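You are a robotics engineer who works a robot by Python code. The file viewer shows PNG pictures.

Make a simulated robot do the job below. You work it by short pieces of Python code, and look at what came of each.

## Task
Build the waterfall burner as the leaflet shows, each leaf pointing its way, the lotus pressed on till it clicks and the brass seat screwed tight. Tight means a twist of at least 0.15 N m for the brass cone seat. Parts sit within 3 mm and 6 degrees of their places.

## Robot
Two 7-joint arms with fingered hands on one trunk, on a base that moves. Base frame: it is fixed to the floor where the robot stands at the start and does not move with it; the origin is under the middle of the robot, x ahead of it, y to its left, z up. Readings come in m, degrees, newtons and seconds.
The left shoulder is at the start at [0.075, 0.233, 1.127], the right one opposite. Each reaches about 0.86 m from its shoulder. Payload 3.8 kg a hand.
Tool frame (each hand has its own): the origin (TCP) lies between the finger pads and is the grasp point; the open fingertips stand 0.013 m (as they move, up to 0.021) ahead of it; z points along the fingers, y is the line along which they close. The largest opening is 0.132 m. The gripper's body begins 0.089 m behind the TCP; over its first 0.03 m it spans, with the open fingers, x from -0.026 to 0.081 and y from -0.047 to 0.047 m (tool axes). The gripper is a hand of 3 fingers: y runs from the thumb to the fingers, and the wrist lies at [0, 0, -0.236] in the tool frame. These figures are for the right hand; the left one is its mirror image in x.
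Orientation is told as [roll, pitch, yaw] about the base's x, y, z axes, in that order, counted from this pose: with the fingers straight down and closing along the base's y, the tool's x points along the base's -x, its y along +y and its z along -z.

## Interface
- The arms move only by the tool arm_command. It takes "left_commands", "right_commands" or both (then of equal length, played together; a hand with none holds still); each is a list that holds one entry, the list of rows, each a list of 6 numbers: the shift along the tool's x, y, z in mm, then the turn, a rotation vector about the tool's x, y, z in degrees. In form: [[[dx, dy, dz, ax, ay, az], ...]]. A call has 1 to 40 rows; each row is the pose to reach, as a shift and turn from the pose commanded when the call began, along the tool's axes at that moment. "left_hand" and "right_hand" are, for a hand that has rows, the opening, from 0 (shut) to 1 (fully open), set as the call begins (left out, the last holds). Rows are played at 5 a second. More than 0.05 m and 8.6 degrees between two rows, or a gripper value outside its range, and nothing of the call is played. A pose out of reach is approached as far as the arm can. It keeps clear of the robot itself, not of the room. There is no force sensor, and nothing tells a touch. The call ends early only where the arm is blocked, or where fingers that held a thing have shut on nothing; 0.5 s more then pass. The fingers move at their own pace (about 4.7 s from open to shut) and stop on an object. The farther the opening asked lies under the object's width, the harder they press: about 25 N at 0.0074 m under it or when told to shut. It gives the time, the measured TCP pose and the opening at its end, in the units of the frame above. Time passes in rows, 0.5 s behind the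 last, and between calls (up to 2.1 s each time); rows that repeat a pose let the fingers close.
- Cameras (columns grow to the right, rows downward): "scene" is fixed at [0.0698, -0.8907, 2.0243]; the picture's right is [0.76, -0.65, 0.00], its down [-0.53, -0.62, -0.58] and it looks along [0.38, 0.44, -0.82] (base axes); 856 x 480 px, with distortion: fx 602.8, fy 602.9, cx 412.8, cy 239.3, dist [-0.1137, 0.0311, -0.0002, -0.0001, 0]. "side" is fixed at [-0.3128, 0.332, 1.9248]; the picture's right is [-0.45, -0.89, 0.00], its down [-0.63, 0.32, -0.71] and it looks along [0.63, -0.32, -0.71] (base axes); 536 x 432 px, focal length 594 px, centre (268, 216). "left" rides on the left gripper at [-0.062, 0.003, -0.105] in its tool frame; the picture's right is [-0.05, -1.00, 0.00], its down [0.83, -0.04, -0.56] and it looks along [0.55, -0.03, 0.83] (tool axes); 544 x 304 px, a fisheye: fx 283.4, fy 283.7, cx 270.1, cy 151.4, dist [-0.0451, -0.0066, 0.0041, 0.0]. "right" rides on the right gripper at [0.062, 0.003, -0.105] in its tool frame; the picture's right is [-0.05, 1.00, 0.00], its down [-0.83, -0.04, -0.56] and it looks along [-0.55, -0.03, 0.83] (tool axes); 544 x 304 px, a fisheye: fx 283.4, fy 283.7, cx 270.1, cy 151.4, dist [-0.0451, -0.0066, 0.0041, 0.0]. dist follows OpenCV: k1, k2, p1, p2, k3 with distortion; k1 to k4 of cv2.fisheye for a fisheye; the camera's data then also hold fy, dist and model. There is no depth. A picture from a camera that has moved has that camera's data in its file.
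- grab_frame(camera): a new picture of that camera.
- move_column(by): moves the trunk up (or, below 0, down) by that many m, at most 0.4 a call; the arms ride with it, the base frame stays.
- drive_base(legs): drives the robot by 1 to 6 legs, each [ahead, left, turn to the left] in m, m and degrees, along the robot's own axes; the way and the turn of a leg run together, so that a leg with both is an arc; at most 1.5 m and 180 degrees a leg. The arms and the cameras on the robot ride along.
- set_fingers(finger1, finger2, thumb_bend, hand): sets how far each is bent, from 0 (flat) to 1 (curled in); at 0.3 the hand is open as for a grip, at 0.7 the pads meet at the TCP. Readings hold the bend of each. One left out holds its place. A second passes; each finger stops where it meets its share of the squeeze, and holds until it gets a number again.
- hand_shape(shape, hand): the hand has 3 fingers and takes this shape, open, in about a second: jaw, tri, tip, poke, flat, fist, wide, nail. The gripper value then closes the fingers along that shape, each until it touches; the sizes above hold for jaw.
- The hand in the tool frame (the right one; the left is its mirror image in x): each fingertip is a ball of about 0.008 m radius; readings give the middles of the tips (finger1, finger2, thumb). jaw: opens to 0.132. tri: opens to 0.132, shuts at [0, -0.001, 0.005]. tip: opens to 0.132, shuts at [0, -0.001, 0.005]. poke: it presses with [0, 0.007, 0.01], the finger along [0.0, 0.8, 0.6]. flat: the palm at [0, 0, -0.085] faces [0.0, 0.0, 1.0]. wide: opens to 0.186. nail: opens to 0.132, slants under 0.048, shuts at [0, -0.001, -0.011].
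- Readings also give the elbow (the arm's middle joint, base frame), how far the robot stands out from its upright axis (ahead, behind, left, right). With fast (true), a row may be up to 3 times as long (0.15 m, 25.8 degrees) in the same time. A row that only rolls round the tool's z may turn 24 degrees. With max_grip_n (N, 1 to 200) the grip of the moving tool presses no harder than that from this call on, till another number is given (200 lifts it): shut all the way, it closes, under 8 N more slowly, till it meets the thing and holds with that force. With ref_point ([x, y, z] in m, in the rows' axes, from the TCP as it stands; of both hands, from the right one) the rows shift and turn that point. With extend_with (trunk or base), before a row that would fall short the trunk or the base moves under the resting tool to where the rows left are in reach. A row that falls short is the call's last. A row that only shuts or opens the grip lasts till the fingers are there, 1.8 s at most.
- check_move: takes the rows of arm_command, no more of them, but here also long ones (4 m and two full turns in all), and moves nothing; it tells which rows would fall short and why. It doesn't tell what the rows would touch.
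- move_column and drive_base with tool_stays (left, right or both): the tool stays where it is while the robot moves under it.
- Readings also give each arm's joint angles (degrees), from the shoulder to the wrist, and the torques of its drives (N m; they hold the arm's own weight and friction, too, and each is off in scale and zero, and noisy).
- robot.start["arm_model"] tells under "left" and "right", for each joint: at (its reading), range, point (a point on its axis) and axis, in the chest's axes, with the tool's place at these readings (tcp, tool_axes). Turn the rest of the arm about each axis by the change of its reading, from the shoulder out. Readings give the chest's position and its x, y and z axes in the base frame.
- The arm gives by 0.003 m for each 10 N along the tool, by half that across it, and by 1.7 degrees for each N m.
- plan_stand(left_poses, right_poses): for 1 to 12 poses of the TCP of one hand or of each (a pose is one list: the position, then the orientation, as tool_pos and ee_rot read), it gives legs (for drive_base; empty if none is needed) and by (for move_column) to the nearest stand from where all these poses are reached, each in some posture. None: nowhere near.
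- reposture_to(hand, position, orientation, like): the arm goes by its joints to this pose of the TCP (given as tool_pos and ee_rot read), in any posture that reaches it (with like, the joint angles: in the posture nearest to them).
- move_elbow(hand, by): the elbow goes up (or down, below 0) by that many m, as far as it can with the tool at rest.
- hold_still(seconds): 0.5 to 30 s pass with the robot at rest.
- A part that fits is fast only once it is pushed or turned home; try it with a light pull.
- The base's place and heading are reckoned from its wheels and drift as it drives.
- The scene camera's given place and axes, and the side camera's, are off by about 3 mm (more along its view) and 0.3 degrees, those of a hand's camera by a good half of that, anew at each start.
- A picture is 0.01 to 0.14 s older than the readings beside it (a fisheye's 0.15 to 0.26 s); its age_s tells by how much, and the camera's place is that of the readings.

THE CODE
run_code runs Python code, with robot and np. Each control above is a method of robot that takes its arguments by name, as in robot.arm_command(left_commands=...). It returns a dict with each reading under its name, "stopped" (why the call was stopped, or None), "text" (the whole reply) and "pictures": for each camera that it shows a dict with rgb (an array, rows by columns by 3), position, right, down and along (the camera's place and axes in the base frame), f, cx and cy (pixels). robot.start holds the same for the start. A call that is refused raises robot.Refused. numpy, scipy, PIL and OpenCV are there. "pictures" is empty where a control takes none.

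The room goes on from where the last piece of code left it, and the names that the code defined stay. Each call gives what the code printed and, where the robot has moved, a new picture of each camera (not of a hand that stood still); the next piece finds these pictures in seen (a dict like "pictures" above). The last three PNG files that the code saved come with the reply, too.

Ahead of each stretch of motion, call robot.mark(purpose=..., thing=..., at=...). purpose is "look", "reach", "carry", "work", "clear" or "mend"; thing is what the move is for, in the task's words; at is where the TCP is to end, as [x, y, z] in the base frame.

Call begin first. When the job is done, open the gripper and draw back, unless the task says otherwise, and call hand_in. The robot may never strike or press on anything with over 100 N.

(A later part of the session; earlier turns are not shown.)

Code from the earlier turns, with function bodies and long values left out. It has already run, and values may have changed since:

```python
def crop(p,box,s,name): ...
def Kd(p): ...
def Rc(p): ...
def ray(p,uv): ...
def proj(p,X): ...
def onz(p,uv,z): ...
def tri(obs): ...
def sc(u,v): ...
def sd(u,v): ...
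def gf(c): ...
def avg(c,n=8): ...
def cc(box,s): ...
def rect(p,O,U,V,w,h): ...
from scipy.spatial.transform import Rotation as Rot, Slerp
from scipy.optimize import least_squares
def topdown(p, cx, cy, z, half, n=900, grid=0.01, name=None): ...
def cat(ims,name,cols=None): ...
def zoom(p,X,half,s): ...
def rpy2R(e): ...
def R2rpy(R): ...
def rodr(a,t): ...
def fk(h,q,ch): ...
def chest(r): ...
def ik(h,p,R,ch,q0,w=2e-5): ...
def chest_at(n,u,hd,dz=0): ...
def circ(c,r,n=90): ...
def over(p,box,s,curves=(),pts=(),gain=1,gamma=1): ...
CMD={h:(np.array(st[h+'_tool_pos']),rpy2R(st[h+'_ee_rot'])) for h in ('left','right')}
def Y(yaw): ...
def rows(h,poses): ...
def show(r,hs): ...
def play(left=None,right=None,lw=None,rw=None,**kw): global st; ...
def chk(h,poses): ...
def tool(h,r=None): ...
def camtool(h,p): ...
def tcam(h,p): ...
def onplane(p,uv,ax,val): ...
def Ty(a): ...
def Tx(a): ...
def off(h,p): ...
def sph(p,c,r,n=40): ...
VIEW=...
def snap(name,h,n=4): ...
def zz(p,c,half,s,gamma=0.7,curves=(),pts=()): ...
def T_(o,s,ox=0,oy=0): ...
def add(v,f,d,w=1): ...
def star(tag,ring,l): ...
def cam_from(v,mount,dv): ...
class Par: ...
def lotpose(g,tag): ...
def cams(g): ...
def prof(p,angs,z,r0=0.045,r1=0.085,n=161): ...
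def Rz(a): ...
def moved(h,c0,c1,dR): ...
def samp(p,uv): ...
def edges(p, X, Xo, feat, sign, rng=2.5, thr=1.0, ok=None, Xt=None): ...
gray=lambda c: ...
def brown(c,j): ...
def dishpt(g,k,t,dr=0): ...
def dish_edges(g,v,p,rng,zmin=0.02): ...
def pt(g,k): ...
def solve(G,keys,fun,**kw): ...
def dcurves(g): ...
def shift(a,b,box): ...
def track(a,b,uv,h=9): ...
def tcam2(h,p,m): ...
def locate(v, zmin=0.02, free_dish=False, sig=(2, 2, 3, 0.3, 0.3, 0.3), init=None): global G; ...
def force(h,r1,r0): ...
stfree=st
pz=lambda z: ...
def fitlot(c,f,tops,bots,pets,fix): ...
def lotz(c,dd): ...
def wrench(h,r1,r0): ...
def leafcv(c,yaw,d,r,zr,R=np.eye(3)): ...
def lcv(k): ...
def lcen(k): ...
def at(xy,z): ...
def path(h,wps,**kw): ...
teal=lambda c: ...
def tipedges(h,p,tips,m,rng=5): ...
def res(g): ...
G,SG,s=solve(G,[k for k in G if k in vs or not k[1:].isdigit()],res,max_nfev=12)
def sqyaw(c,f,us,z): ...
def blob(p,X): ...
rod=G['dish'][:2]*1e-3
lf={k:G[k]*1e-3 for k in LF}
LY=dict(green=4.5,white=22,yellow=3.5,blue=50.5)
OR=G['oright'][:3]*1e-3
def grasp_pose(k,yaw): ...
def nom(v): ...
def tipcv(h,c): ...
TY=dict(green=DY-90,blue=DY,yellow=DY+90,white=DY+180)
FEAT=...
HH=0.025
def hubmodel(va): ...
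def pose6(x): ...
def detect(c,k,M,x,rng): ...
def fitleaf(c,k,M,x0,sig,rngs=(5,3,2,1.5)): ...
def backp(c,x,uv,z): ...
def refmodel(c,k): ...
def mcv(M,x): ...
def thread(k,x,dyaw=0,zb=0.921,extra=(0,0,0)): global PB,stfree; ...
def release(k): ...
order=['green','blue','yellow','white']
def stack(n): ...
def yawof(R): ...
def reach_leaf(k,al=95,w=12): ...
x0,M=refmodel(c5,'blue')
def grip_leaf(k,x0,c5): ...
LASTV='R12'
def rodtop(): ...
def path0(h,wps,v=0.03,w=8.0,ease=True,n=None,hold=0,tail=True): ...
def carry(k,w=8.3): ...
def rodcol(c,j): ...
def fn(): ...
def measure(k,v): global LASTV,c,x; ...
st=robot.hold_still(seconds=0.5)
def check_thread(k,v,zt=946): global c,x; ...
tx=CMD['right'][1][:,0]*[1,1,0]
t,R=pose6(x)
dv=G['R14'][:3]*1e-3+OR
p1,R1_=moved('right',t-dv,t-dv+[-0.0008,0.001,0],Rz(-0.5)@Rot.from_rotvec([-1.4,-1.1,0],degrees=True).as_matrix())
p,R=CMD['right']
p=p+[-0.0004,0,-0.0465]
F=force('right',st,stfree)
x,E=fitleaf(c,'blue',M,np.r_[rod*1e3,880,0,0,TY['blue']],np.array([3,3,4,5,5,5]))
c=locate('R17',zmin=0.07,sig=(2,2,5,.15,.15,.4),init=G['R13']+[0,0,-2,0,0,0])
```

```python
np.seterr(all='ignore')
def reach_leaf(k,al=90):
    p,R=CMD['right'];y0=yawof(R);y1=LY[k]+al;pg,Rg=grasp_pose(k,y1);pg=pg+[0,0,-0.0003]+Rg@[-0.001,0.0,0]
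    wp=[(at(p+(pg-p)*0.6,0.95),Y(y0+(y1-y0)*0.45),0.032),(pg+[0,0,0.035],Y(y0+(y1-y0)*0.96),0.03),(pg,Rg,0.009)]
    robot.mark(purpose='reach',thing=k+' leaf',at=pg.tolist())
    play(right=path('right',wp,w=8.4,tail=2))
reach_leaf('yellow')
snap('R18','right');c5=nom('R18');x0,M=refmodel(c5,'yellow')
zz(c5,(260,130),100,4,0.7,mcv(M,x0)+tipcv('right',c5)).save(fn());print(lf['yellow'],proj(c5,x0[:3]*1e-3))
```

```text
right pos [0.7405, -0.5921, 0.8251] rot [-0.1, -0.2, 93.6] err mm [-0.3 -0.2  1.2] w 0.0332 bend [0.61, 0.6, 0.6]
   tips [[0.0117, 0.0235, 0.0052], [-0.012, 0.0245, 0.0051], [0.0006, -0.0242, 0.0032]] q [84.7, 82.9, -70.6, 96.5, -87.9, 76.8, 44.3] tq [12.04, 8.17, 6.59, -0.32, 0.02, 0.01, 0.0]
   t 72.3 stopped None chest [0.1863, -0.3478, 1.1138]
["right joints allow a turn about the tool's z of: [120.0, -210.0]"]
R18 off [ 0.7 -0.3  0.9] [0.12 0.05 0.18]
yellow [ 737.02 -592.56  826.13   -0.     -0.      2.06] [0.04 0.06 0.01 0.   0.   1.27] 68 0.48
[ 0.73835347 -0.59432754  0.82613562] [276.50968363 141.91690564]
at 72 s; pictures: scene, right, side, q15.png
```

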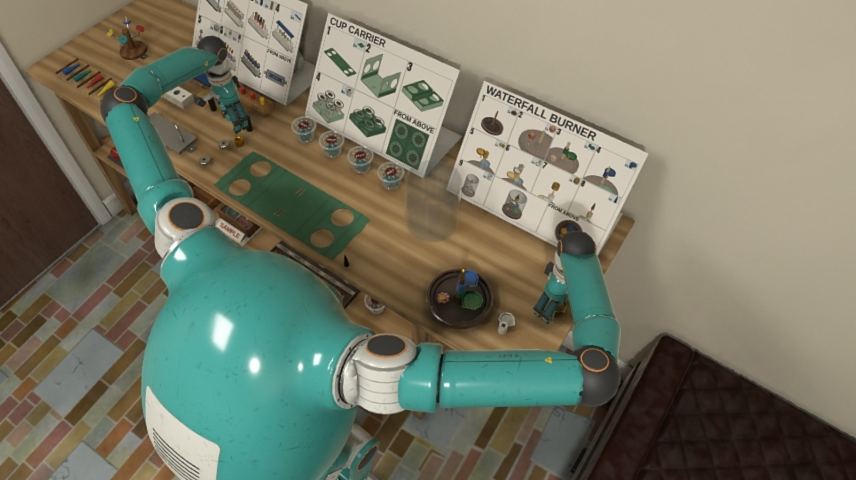

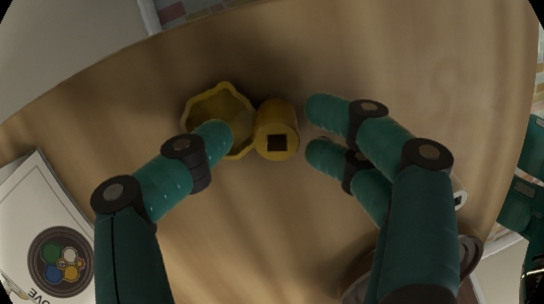

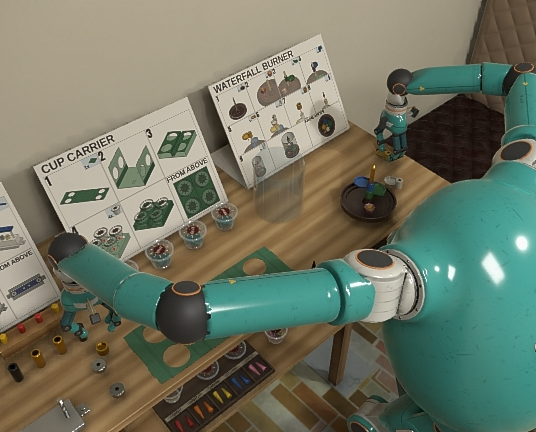

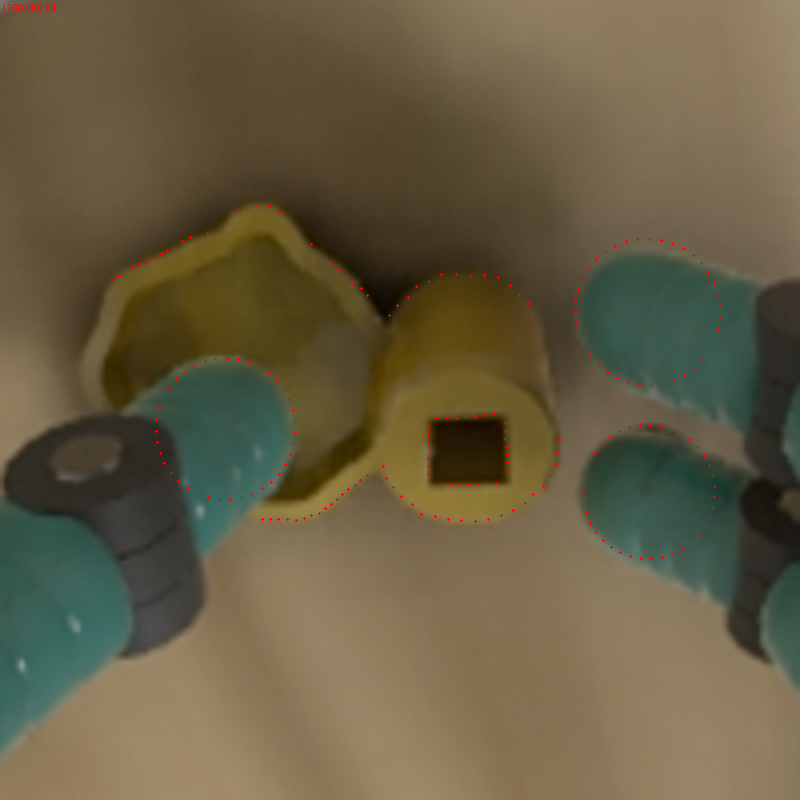

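```python
FEAT['yellow']=lambda c:2*(np.minimum(c[...,0],c[...,1])-1.35*c[...,2])
x0,M=refmodel(c5,'yellow');print([len(m[0]) for m in M])
def grip_leaf(k,x0,c5,dz=-0.001):
    p,R=CMD['right'];uv=proj(c5,x0[:3]*1e-3);d=x0[:3]*1e-3-onz(c5,(275.0,142.6),x0[2]*1e-3);print('hub px',uv.round(1),'shift',(d*1e3).round(1))
    p=p+d+[0,0,dz];robot.mark(purpose='reach',thing=k+' leaf',at=p.tolist())
    play(right=[(p,R)]*5,rw=0,max_grip_n=10)
    lf[k]=x0[:3]*1e-3;LY[k]=x0[5]
grip_leaf('yellow',x0,c5)
assert 0.008<st['right_width']<0.018
carry('yellow');measure('yellow','R19')
```

```text
yellow [ 737.02 -592.55  826.13   -0.     -0.      2.22] [0.04 0.06 0.01 0.   0.   1.26] 68 0.46
[7, 7, 7, 7, 20, 14, 42]
hub px [276.5 141.9] shift [-0.7 -0.4  0. ]
right pos [0.7406, -0.5918, 0.8232] rot [-0.1, -0.2, 93.6] err mm [0.5 0.4 0.3] w 0.0141 bend [0.66, 0.65, 0.67]
   tips [[0.012, 0.0136, 0.0053], [-0.0123, 0.0159, 0.0048], [0.0, -0.0133, 0.0029]] q [84.6, 83.0, -70.7, 96.7, -88.0, 76.6, 44.4] tq [11.57, 7.11, 6.77, -0.61, -0.01, -0.09, 0.0]
   t 73.8 stopped None chest [0.1863, -0.3479, 1.1138]
["right joints allow a turn about the tool's z of: [120.0, -210.0]"]
right pos [0.602, -0.4314, 0.9898] rot [0.1, 0.2, -164.7] err mm [-1.1 -0.3  0. ] w 0.0136 bend [0.67, 0.66, 0.67]
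   tips [[0.0118, 0.0133, 0.0037], [-0.0123, 0.0159, 0.0048], [0.0002, -0.0117, 0.003]] q [105.5, 73.2, -60.1, 121.1, -74.7, 97.7, -17.1] tq [11.71, 3.48, 6.12, -1.29, 0.0, -0.1, 0.04]
   t 77.6 stopped None chest [0.1862, -0.3479, 1.114]
["right joints allow a turn about the tool's z of: [190.0, -150.0]"]
R19 off [ 0.2 -1.2 -0.7] [-0.02 -0.22 -0.23]
R19 dev [ 1.42 -2.53 -0.96 -0.01 -0.    0.  ] sd [0.33 0.33 0.22 0.1  0.1  0.4 ] n 102 med 0.12
yellow [ 6.0512e+02 -4.3864e+02  9.9509e+02  6.1000e-01 -8.2000e-01  1.0321e+02] [0.2  0.07 0.32 0.33 0.36 0.29] 91 0.41
bottom [ 605.47505157 -438.37817043  970.09503696] rod [ 602.04322644 -435.12642517]
at 78 s; pictures: scene, right, side, q16.png
```

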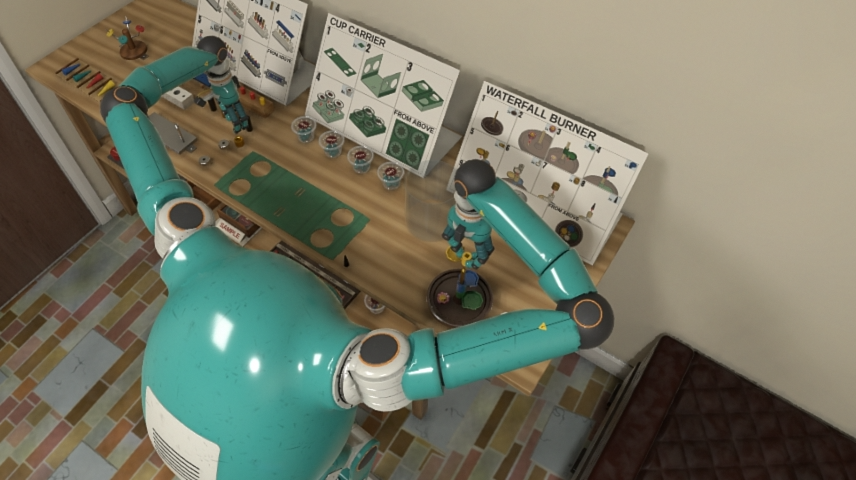

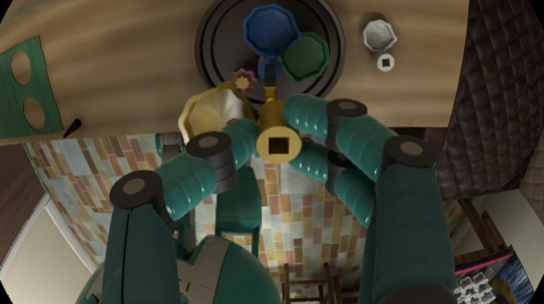

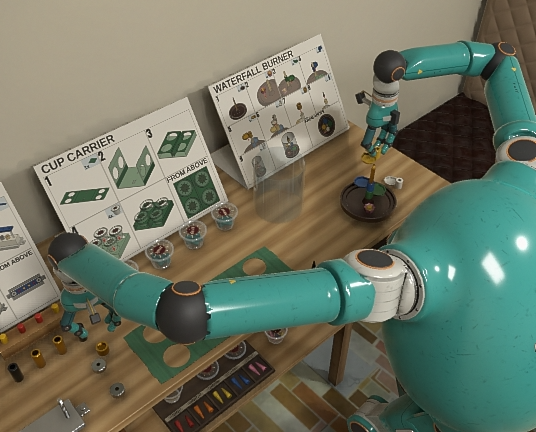

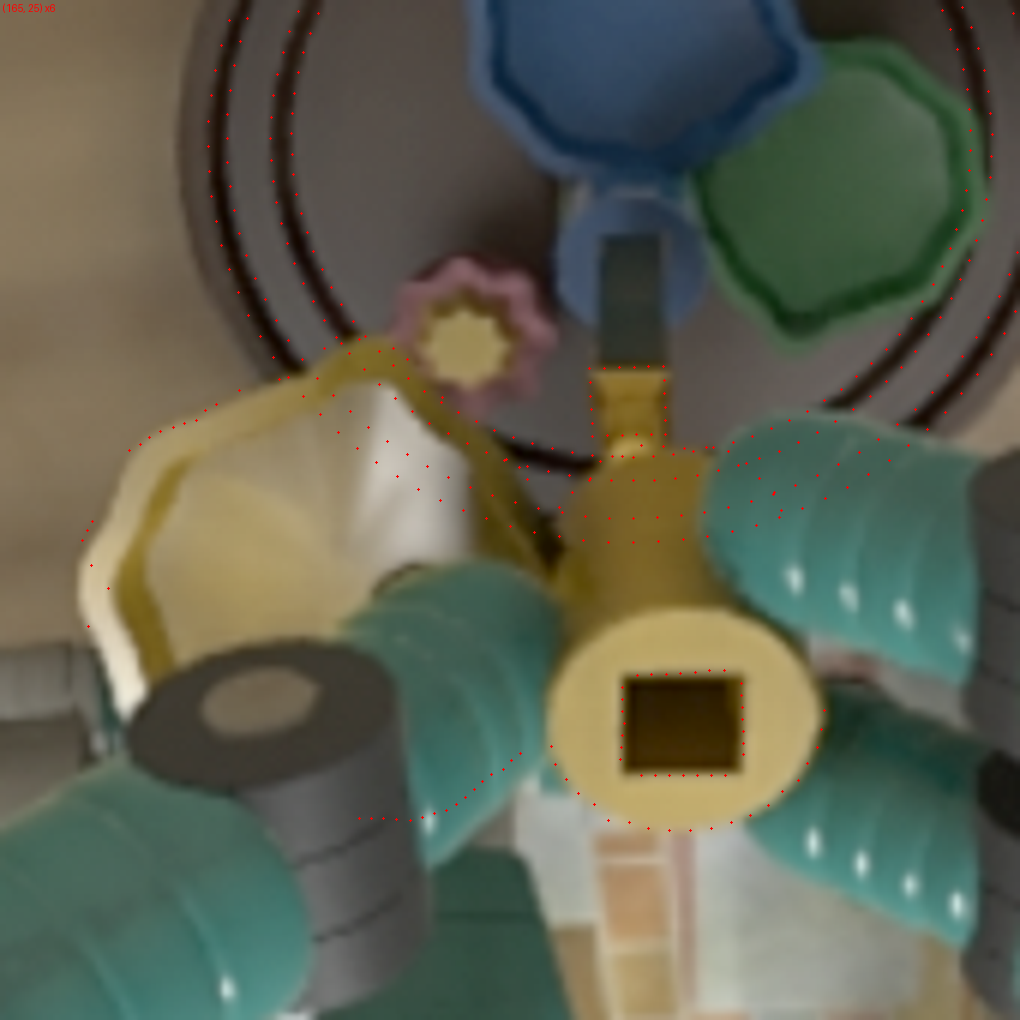

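```python
def intool(c,X,h='right'):
    T=tcam2(h,c,G['m'+h]);return T['position']+Rc(T).T@Rc(c)@(X-c['position'])
def camv(v): h=VIEW[v][1];return cam_from(v,G['m'+h],G[v]+G['o'+h])
for v,uv in (('R8',(276.9,146.1)),('R9',(277,146)),('R14',(275,147.5)),('R15',(275.5,147.5))):
    cv_=camv(v);zs=np.linspace(0.85,0.96,1101);X=np.c_[zs*0+rod[0],zs*0+rod[1],zs];e=np.linalg.norm(proj(cv_,X)-uv,axis=1);print(v,(intool(cv_,X[e.argmin()])*1e3).round(2),e.min().round(2),zs[e.argmin()])
t,R=pose6(x);print('yellow fit',(intool(c,t)*1e3).round(2),(intool(c,t-HH*R[:,2])*1e3).round(2),'on table',(intool(c5,x0[:3]*1e-3)*1e3).round(2))
x2,E=fitleaf(c,'yellow',M,np.r_[603.5,-438.8,992.3,0,0,103.2],np.array([3,3,.02,5,5,5]));t,R=pose6(x2);print((intool(c,t)*1e3).round(2),(t-HH*R[:,2])*1e3)
cat([zz(c5,(240,125),66,6,0.7,mcv(M,x0)),zz(c,(240,125),66,6,0.7,mcv(M,x2))],fn())
```

```text
R8 [-2.06  2.51 -2.77] 1.66 0.9453
R9 [-1.72  2.84 -3.24] 1.0 0.8648
R14 [-4.04  2.8  -0.74] 1.04 0.9467
R15 [-2.65  2.95 -2.92] 0.83 0.9304
yellow fit [ 0.17  3.85 -5.35] [ 0.59  3.68 19.64] on table [-0.85  3.13 -1.31]
yellow [ 6.0338e+02 -4.3906e+02  9.9231e+02  2.1400e+00 -7.4000e-01  1.0123e+02] [0.05 0.06 0.02 0.29 0.38 0.23] 83 0.37
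[-1.62  3.8  -2.57] [ 603.70313892 -438.128       967.32654246]
at 78 s; pictures: q17.png
```

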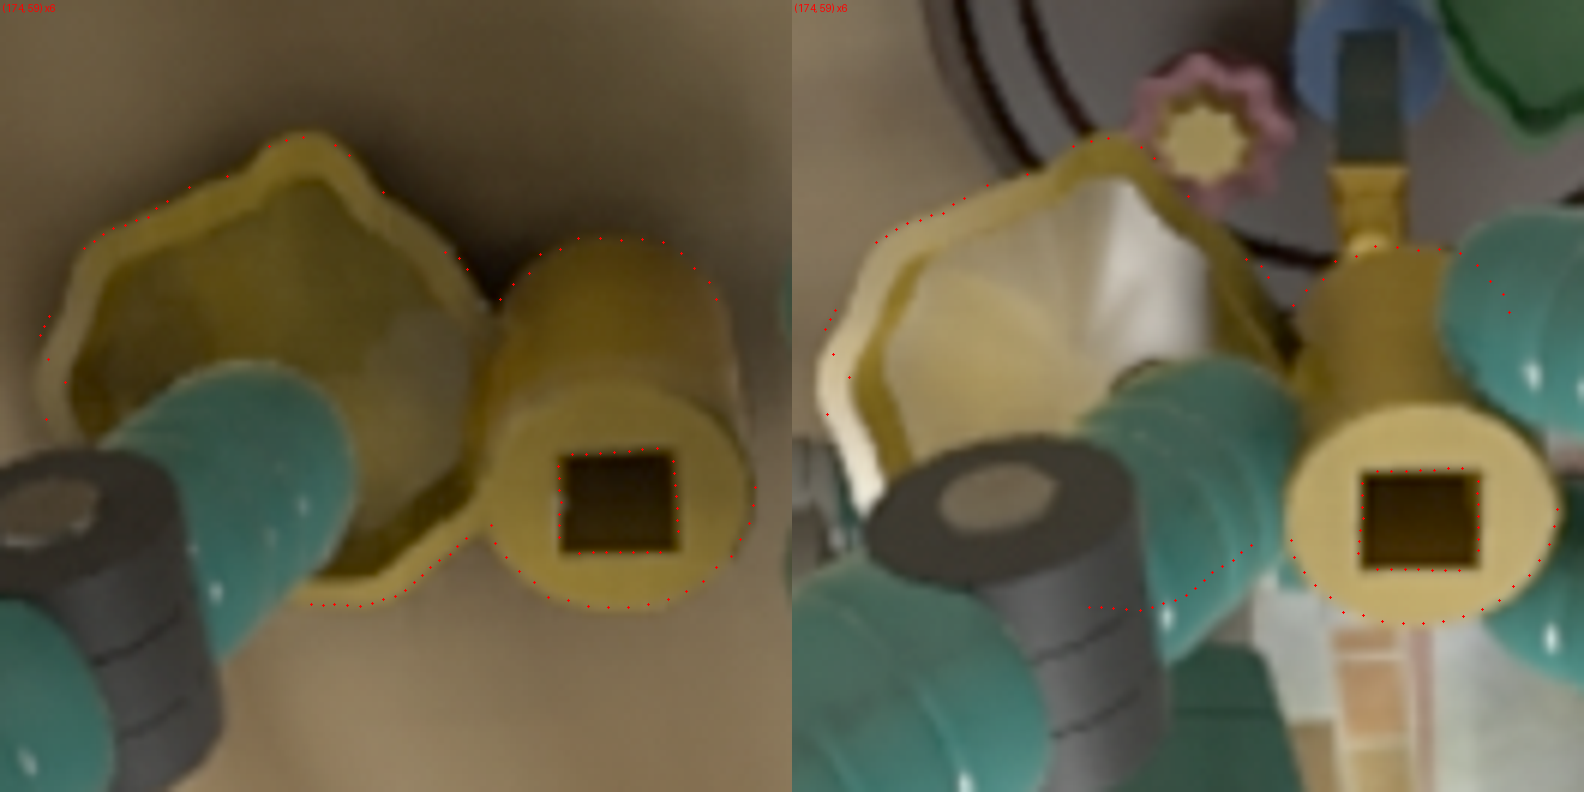

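```python
fa=T_((174,59),6);fb=T_((174,59),6,792)
prs=[((560,456),(1361,471),0),((673,451),(1480,470),0),((679,551),(1479,568),0),((560,553),(1361,570),0),((308,156),(1110,157),-0.0155),((100,253),(895,247),-0.0155),((55,382),(838,376),-0.0155),((235,190),(1035,188),-0.0155)]
XX=np.array([backp(c5,x0,fa(*a)[None],z)[0] for a,b,z in prs]);UU=np.array([fb(*b) for a,b,z in prs])
bot=[(1308,293),(1335,262),(1375,247),(1420,247),(1452,256)]
def f(y):
    t,R=pose6(y);B=backp(c,y,np.array([fb(*b) for b in bot]),-HH);rb=np.mean(np.linalg.norm(M[5][0][:,:2],axis=1))
    return np.r_[((proj(c,t+XX@R.T)-UU)/0.5).ravel(),(np.linalg.norm(B[:,:2],axis=1)-rb)/0.0003,(y[2]-992.0)/0.5]
s=least_squares(f,x2);print(s.x.round(2),np.sqrt(np.diag(np.linalg.inv(s.jac.T@s.jac))).round(2),s.fun.round(1));x3=s.x
```

```text
[ 6.0343e+02 -4.3906e+02  9.9219e+02  2.0800e+00 -6.5000e-01  1.0134e+02] [0.26 0.12 0.4  0.53 0.57 0.37] [ 1.2  0.2 -0.6 -0.1 -0.5  0.1 -0.9 -0.8  0.8 -0.  -0.9  0.2  0.3  0.3
  0.1  0.2 -0.7  0.9  0.5 -0.3 -0.7  0.4]
at 78 s; pictures: none, as the robot has not moved
```

```python
tx=CMD['right'][1][:,0]*[1,1,0]
thread('yellow',x3,0.0,extra=0.0001*tx+[0,0.0001,0]);check_thread('yellow','R20')
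```

```text
right pos [0.6018, -0.4285, 0.9437] rot [1.8, -1.2, -161.5] err mm [ 0.2 -1.4  0.3] w 0.0131 bend [0.67, 0.66, 0.67]
   tips [[0.0118, 0.0133, 0.0037], [-0.012, 0.0146, 0.0042], [-0.0005, -0.012, 0.004]] q [101.2, 70.1, -63.1, 122.0, -80.4, 95.7, -18.8] tq [12.36, 4.52, 6.72, -0.89, -0.13, -0.3, 0.0]
   t 80.3 stopped None chest [0.1861, -0.348, 1.114]
["right joints allow a turn about the tool's z of: [190.0, -150.0]"]
F [ 1.88  3.97 -0.93 -1.14  0.58 -0.05]
R20 off [ 2.1 -0.8 -0.5] [-0.    0.    0.04]
R20 dev [ 1.42 -1.89 -0.72 -0.05 -0.    0.  ] sd [0.36 0.37 0.25 0.15 0.15 0.4 ] n 80 med 0.09
yellow [ 603.86 -433.6   949.28   -3.08   -1.28  106.59] [0.17 0.08 0.26 0.27 0.28 0.24] 91 0.39
[-0.5 -0.8 -1.4]
at 80 s; pictures: scene, right, side, q18.png
```

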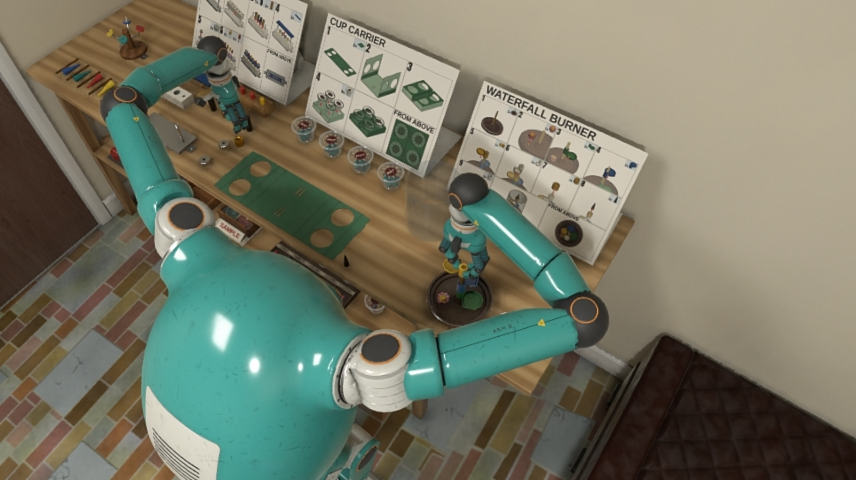

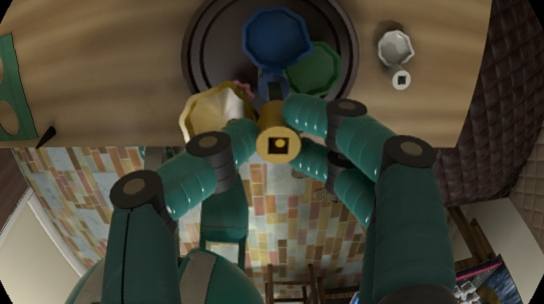

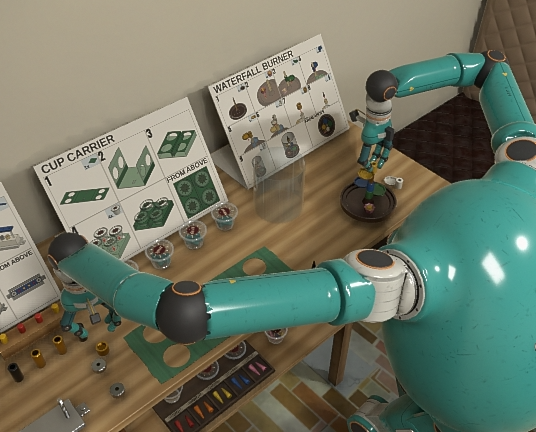

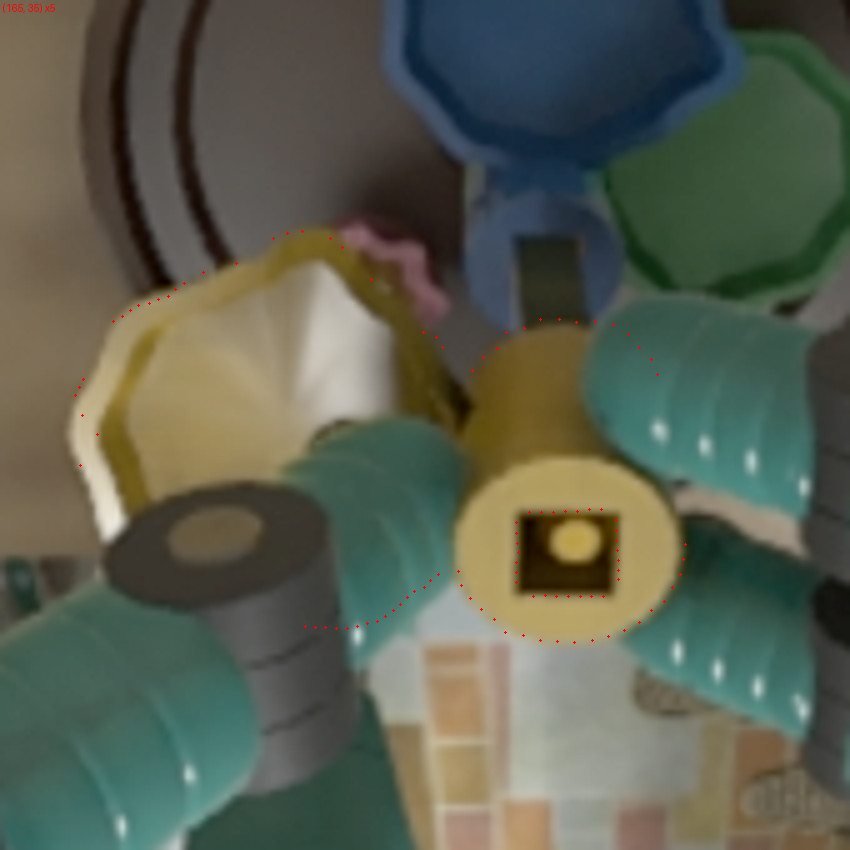

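```python
p,R=CMD['right'];p1=p+R[:,1]*[1,1,0]*0.0008;R=Rot.from_rotvec([0.8,0,0],degrees=True).as_matrix()@R;p=p1+[0,0,-0.0412]
robot.mark(purpose='carry',thing='yellow leaf',at=p.tolist())
play(right=path('right',[(p1-[0,0,0.005],R,0.006),(p,R)],v=0.009));F=force('right',st,stfree);print('F',F)
snap('R21','right');c=locate('R21',zmin=0.1,sig=(2,2,5,.15,.15,.4),init=G['R20'])
assert abs(F[2])<8
release('yellow')
snap('R22','right');c=locate('R22',zmin=0.095,sig=(2,2,5,.15,.15,.4),init=G['R20']+[0,0,-1,0,0,0])
cat([over(c,(170,0,370,160),5,stack(3),gamma=0.7),over(gf('side'),(335,150,405,230),10,gamma=0.8)],fn())
```

```text
right pos [0.602, -0.4279, 0.9044] rot [1.0, -0.9, -161.4] err mm [ 0.1 -0.   2.2] w 0.0131 bend [0.67, 0.66, 0.67]
   tips [[0.0118, 0.0133, 0.0037], [-0.0122, 0.0153, 0.0052], [-0.0005, -0.012, 0.0028]] q [96.5, 69.6, -64.8, 123.1, -85.7, 91.9, -18.9] tq [11.14, 4.4, 5.04, -0.06, -0.01, -0.42, 0.05]
   t 82.1 stopped None chest [0.186, -0.35, 1.1128]
["right joints allow a turn about the tool's z of: [190.0, -150.0]"]
F [ 0.2 -1.1  3.6]
R21 off [0.5 0.7 1.4] [ 0.05 -0.07  0.22]
R21 dev [ 1.04 -1.5   0.93 -0.02  0.04  0.  ] sd [0.27 0.25 0.19 0.14 0.15 0.4 ] n 76 med 0.1
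right pos [0.6012, -0.4288, 0.9684] rot [1.0, -1.1, -161.6] err mm [-0.7 -0.9  0.4] w 0.032 bend [0.6, 0.6, 0.6]
   tips [[0.0113, 0.0245, 0.0044], [-0.0113, 0.0244, 0.0052], [0.0001, -0.0253, 0.0034]] q [104.2, 71.3, -61.8, 121.1, -76.8, 97.2, -19.4] tq [12.48, 3.41, 6.16, -1.44, 0.03, 0.05, -0.06]
   t 84.8 stopped None chest [0.1873, -0.3485, 1.1124]
["right joints allow a turn about the tool's z of: [190.0, -150.0]"]
R22 off [-0.4  0.1 -0.2] [-0.11 -0.01  0.08]
R22 dev [ 1.47 -1.42 -2.45 -0.05 -0.02  0.  ] sd [0.42 0.44 0.2  0.16 0.14 0.4 ] n 100 med 0.12
at 85 s; pictures: scene, right, side, q19.png
```

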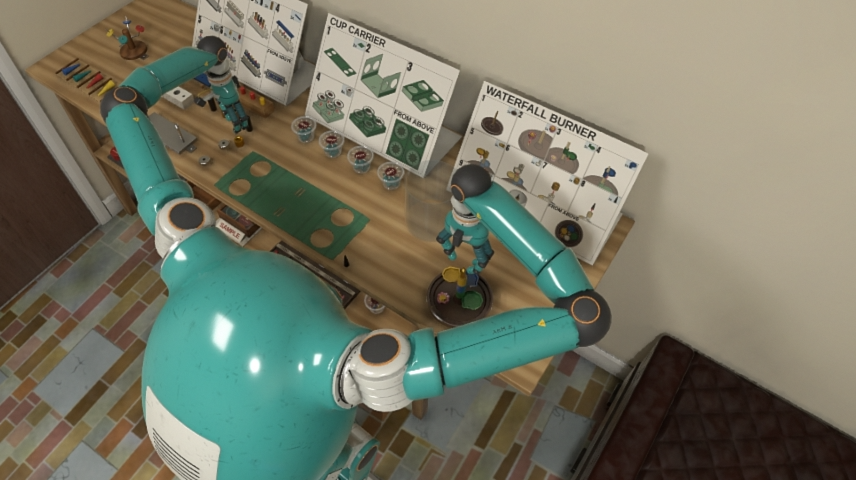

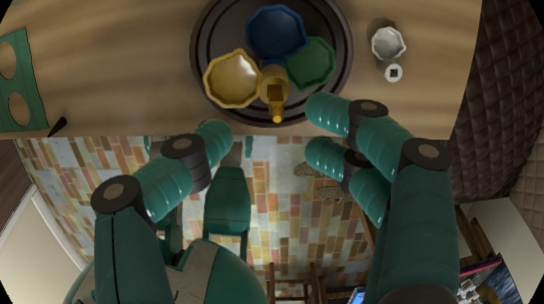

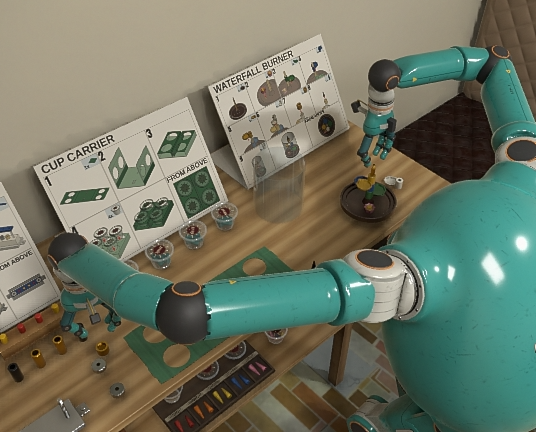

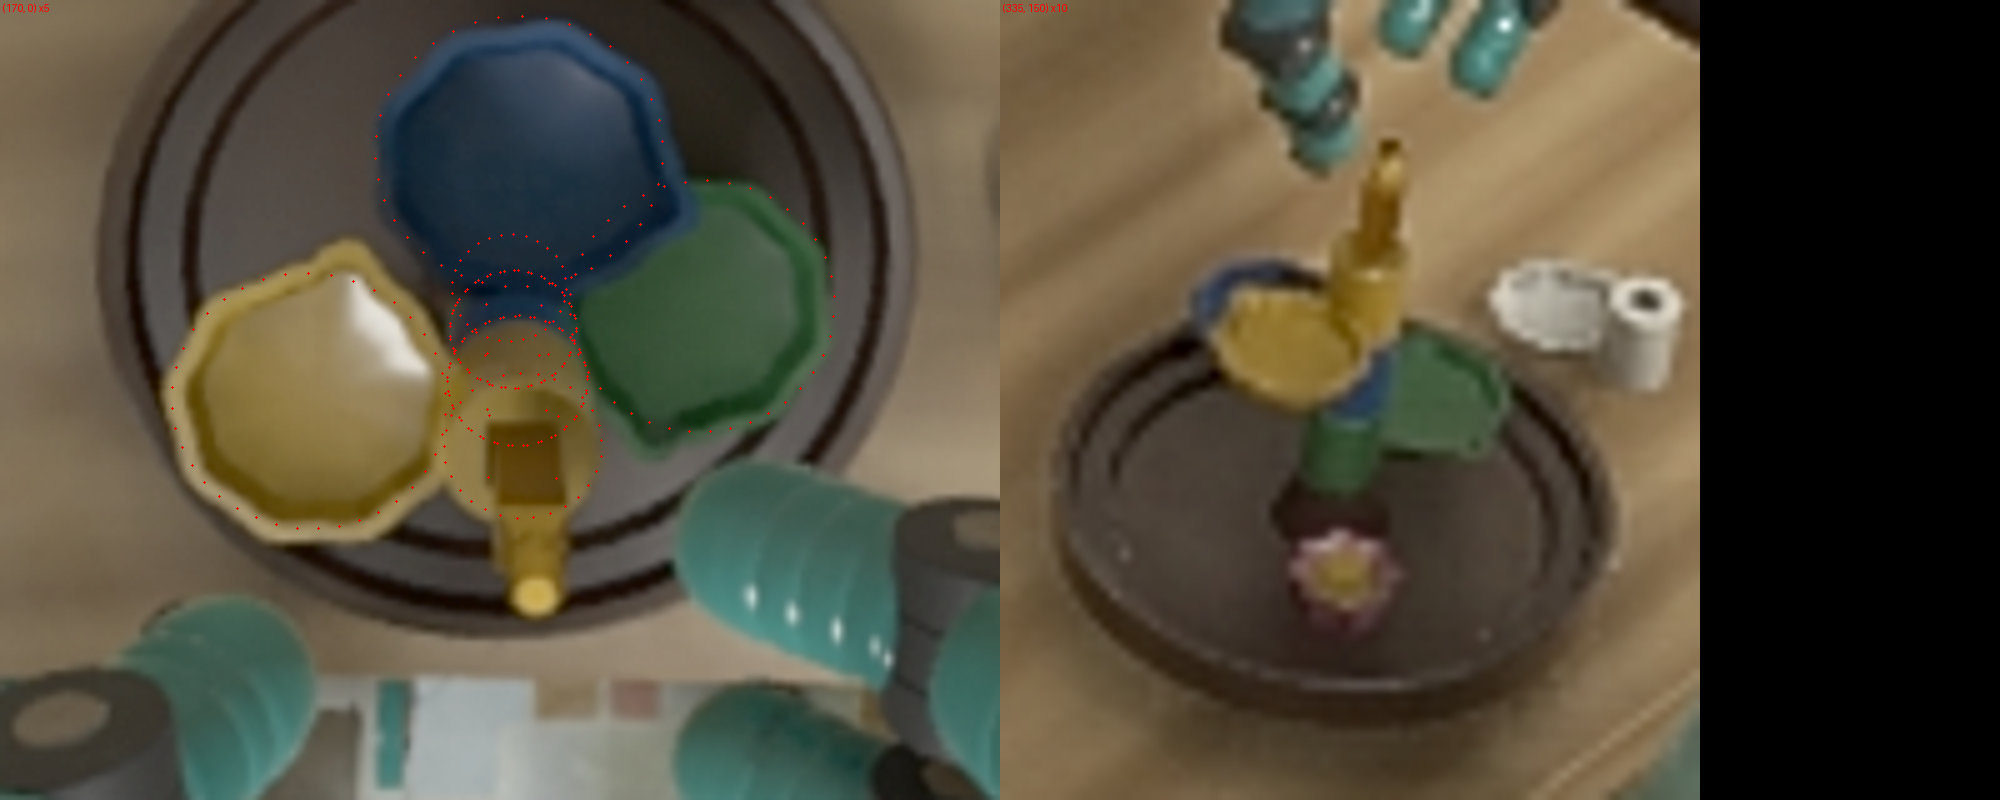

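```python
lf['white']=lf['white']+[-0.0006,0.0003,0]
reach_leaf('white')
snap('R23','right');c5=nom('R23');x0,M=refmodel(c5,'white')
zz(c5,(250,130),80,5,0.8,mcv(M,x0)+tipcv('right',c5)).save(fn());print(lf['white'],proj(c5,x0[:3]*1e-3))
```

```text
right pos [0.6247, -0.5493, 0.8244] rot [0.0, -0.1, 112.1] err mm [-0.4  0.1  0.8] w 0.032 bend [0.6, 0.6, 0.6]
   tips [[0.0113, 0.0245, 0.0044], [-0.0113, 0.0244, 0.0052], [0.0001, -0.0253, 0.0034]] q [83.0, 89.1, -71.1, 124.3, -92.8, 74.6, 48.3] tq [9.18, 7.3, 6.51, -0.04, 0.01, 0.0, -0.05]
   t 88.5 stopped None chest [0.1874, -0.3485, 1.1124]
["right joints allow a turn about the tool's z of: [120.0, -220.0]"]
R23 off [-0.1  0.5  0.4] [-0.02  0.13  0.12]
white [ 623.16 -551.25  825.79   -0.     -0.     24.63] [0.04 0.04 0.01 0.   0.   1.25] 70 0.3
[ 0.62307617 -0.55240184  0.82578446] [272.42325636 140.51208789]
at 89 s; pictures: scene, right, side, q20.png
```

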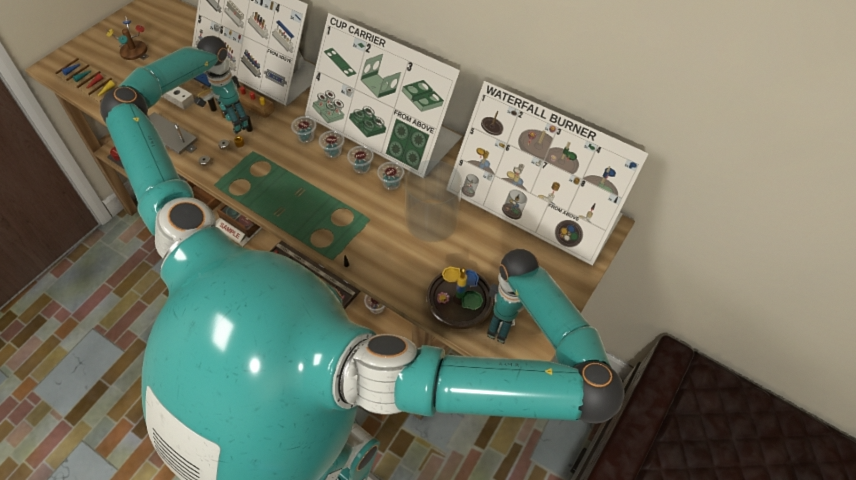

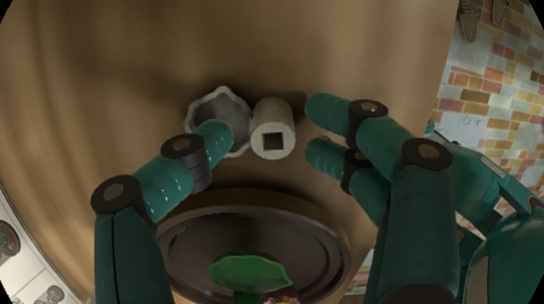

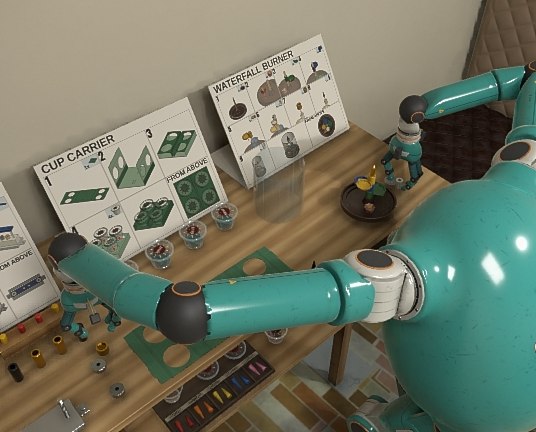

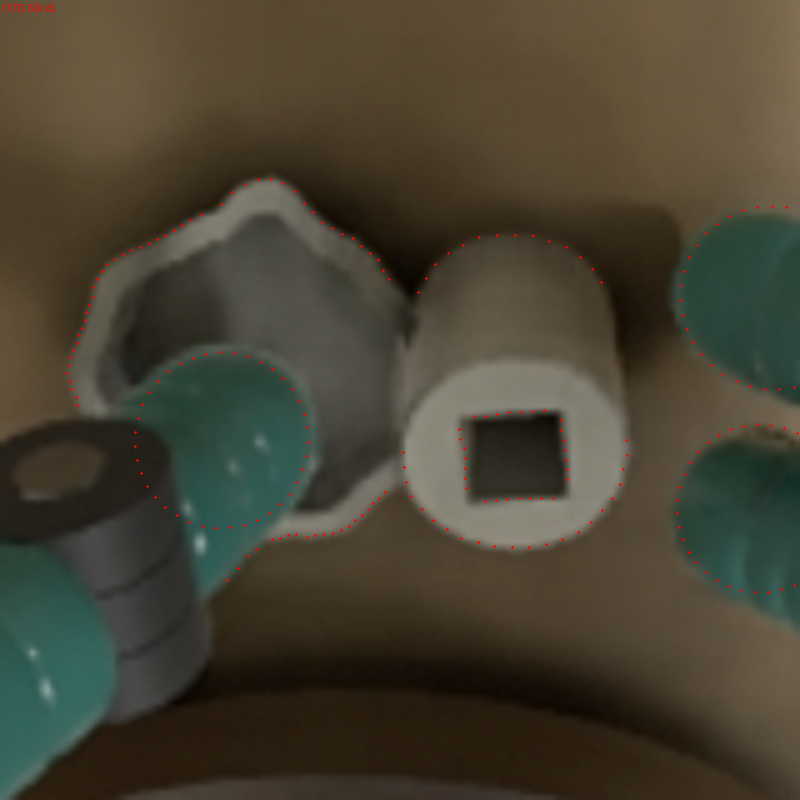

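```python
m=M[-1];ok=m[0][:,1]<0.002;M[-1]=(m[0][ok],m[1][ok],m[2][ok],'rim')
p,R=CMD['right'];p=p+R@[0.0004,-0.001,0]+[0,0,-0.001]
robot.mark(purpose='reach',thing='white leaf',at=p.tolist())
play(right=[(p,R)]*5,rw=0,max_grip_n=10);lf['white']=x0[:3]*1e-3;LY['white']=21.5
assert 0.008<st['right_width']<0.018
carry('white');measure('white','R24')
t,R=pose6(x);print((intool(c,t)*1e3).round(2))
```

```text
right pos [0.6248, -0.5489, 0.8226] rot [0.0, -0.1, 112.1] err mm [-1.4  0.5  0. ] w 0.0119 bend [0.67, 0.67, 0.66]
   tips [[0.0113, 0.0132, 0.0052], [-0.0119, 0.0129, 0.0053], [0.0002, -0.0137, 0.004]] q [83.0, 88.9, -71.1, 124.0, -92.9, 74.5, 48.1] tq [9.2, 6.03, 6.06, -0.33, 0.01, 0.0, 0.03]
   t 90.0 stopped None chest [0.1874, -0.3485, 1.1124]
["right joints allow a turn about the tool's z of: [120.0, -220.0]"]
right pos [0.6008, -0.4357, 0.9897] rot [-0.2, -0.1, -75.4] err mm [ 0.6 -1.7 -0.1] w 0.0114 bend [0.67, 0.67, 0.67]
   tips [[0.0117, 0.0137, 0.0048], [-0.0119, 0.0129, 0.0053], [0.0002, -0.0137, 0.004]] q [101.9, 72.2, -55.0, 121.4, -75.4, 100.7, -105.5] tq [11.83, 4.06, 6.18, -1.24, 0.08, -0.04, 0.05]
   t 95.3 stopped None chest [0.1872, -0.3485, 1.1128]
["right joints allow a turn about the tool's z of: [280.0, -70.0]"]
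R24 off [ 1.4  0.5 -0.5] [-0.11 -0.06 -0.06]
R24 dev [ 1.96 -2.07 -0.77 -0.01 -0.03 -0.  ] sd [0.35 0.34 0.22 0.1  0.1  0.4 ] n 102 med 0.12
white [ 6.0395e+02 -4.3738e+02  9.9277e+02  2.4000e-01  8.4000e-01  1.9794e+02] [0.06 0.16 0.25 0.26 0.24 0.21] 111 0.17
bottom [ 603.5806735  -437.27199792  967.77004331] rod [ 602.04322644 -435.12642517]
[-0.59  2.3  -2.84]
at 95 s; pictures: scene, right, side, q21.png
```

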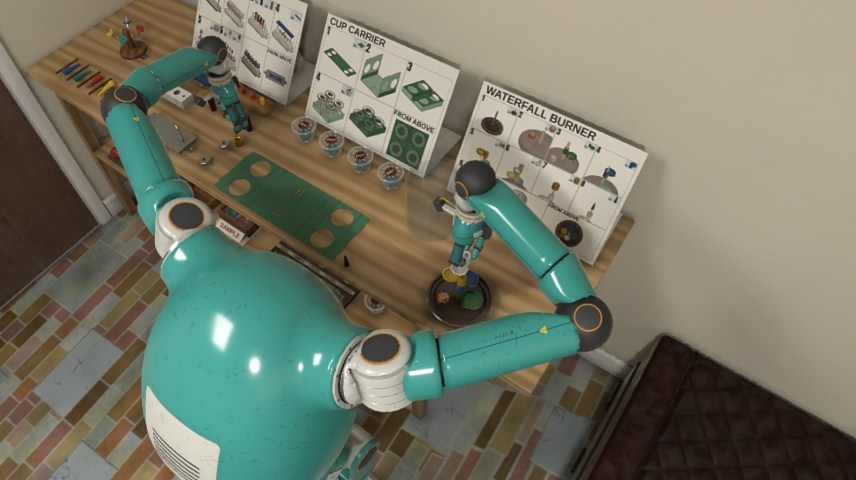

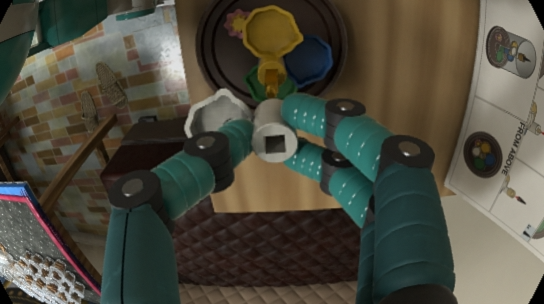

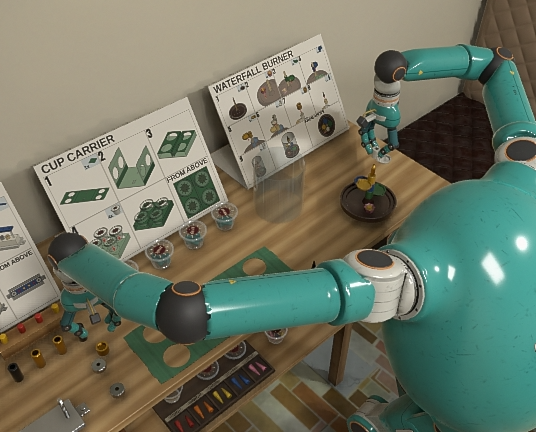

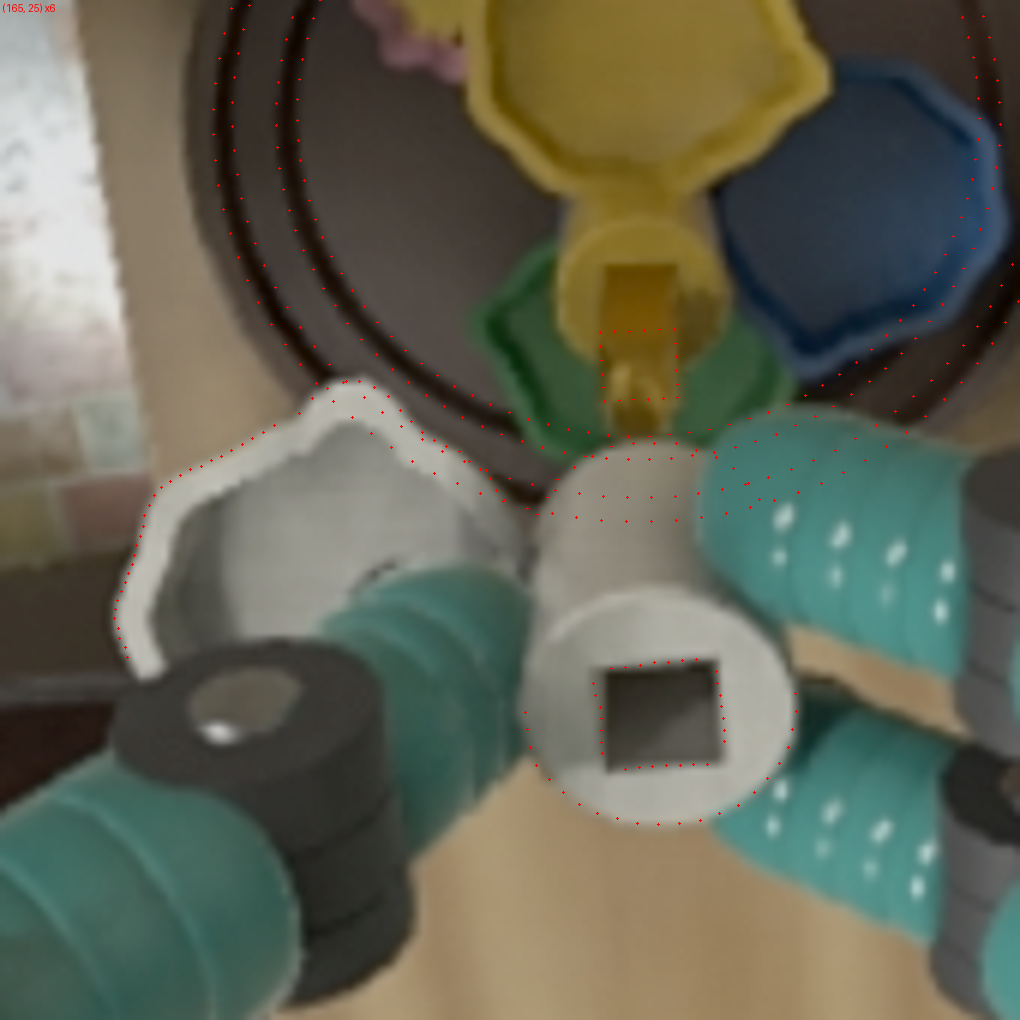

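```python
R=CMD['right'][1]
thread('white',x,0.5,extra=(0.0003*R[:,0]+0.0002*R[:,1])*[1,1,0]);check_thread('white','R25')
```

```text
right pos [0.5991, -0.4322, 0.9431] rot [0.6, -0.7, -78.2] err mm [ 0.6 -1.   0.1] w 0.0113 bend [0.67, 0.67, 0.67]
   tips [[0.0117, 0.0137, 0.0048], [-0.0119, 0.0129, 0.0053], [0.0002, -0.0137, 0.004]] q [98.0, 71.4, -59.0, 124.3, -81.8, 96.0, -101.5] tq [11.7, 3.69, 6.47, -0.63, 0.02, -0.93, -0.02]
   t 98.0 stopped None chest [0.1861, -0.3497, 1.1122]
["right joints allow a turn about the tool's z of: [270.0, -70.0]"]
F [ 2.03  0.7   2.01 -1.05  0.55 -0.09]
R25 off [ 2.3 -1.3 -1.1] [-0.07  0.06  0.17]
R25 dev [ 2.1  -1.9  -0.36 -0.02 -0.04 -0.  ] sd [0.37 0.36 0.24 0.15 0.15 0.4 ] n 79 med 0.09
white [ 6.0224e+02 -4.3432e+02  9.4646e+02 -3.3300e+00 -3.5000e-01  1.9512e+02] [0.06 0.19 0.26 0.28 0.27 0.22] 107 0.18
[-0.1 -3.6  1.4]
at 98 s; pictures: scene, right, side, q22.png
```

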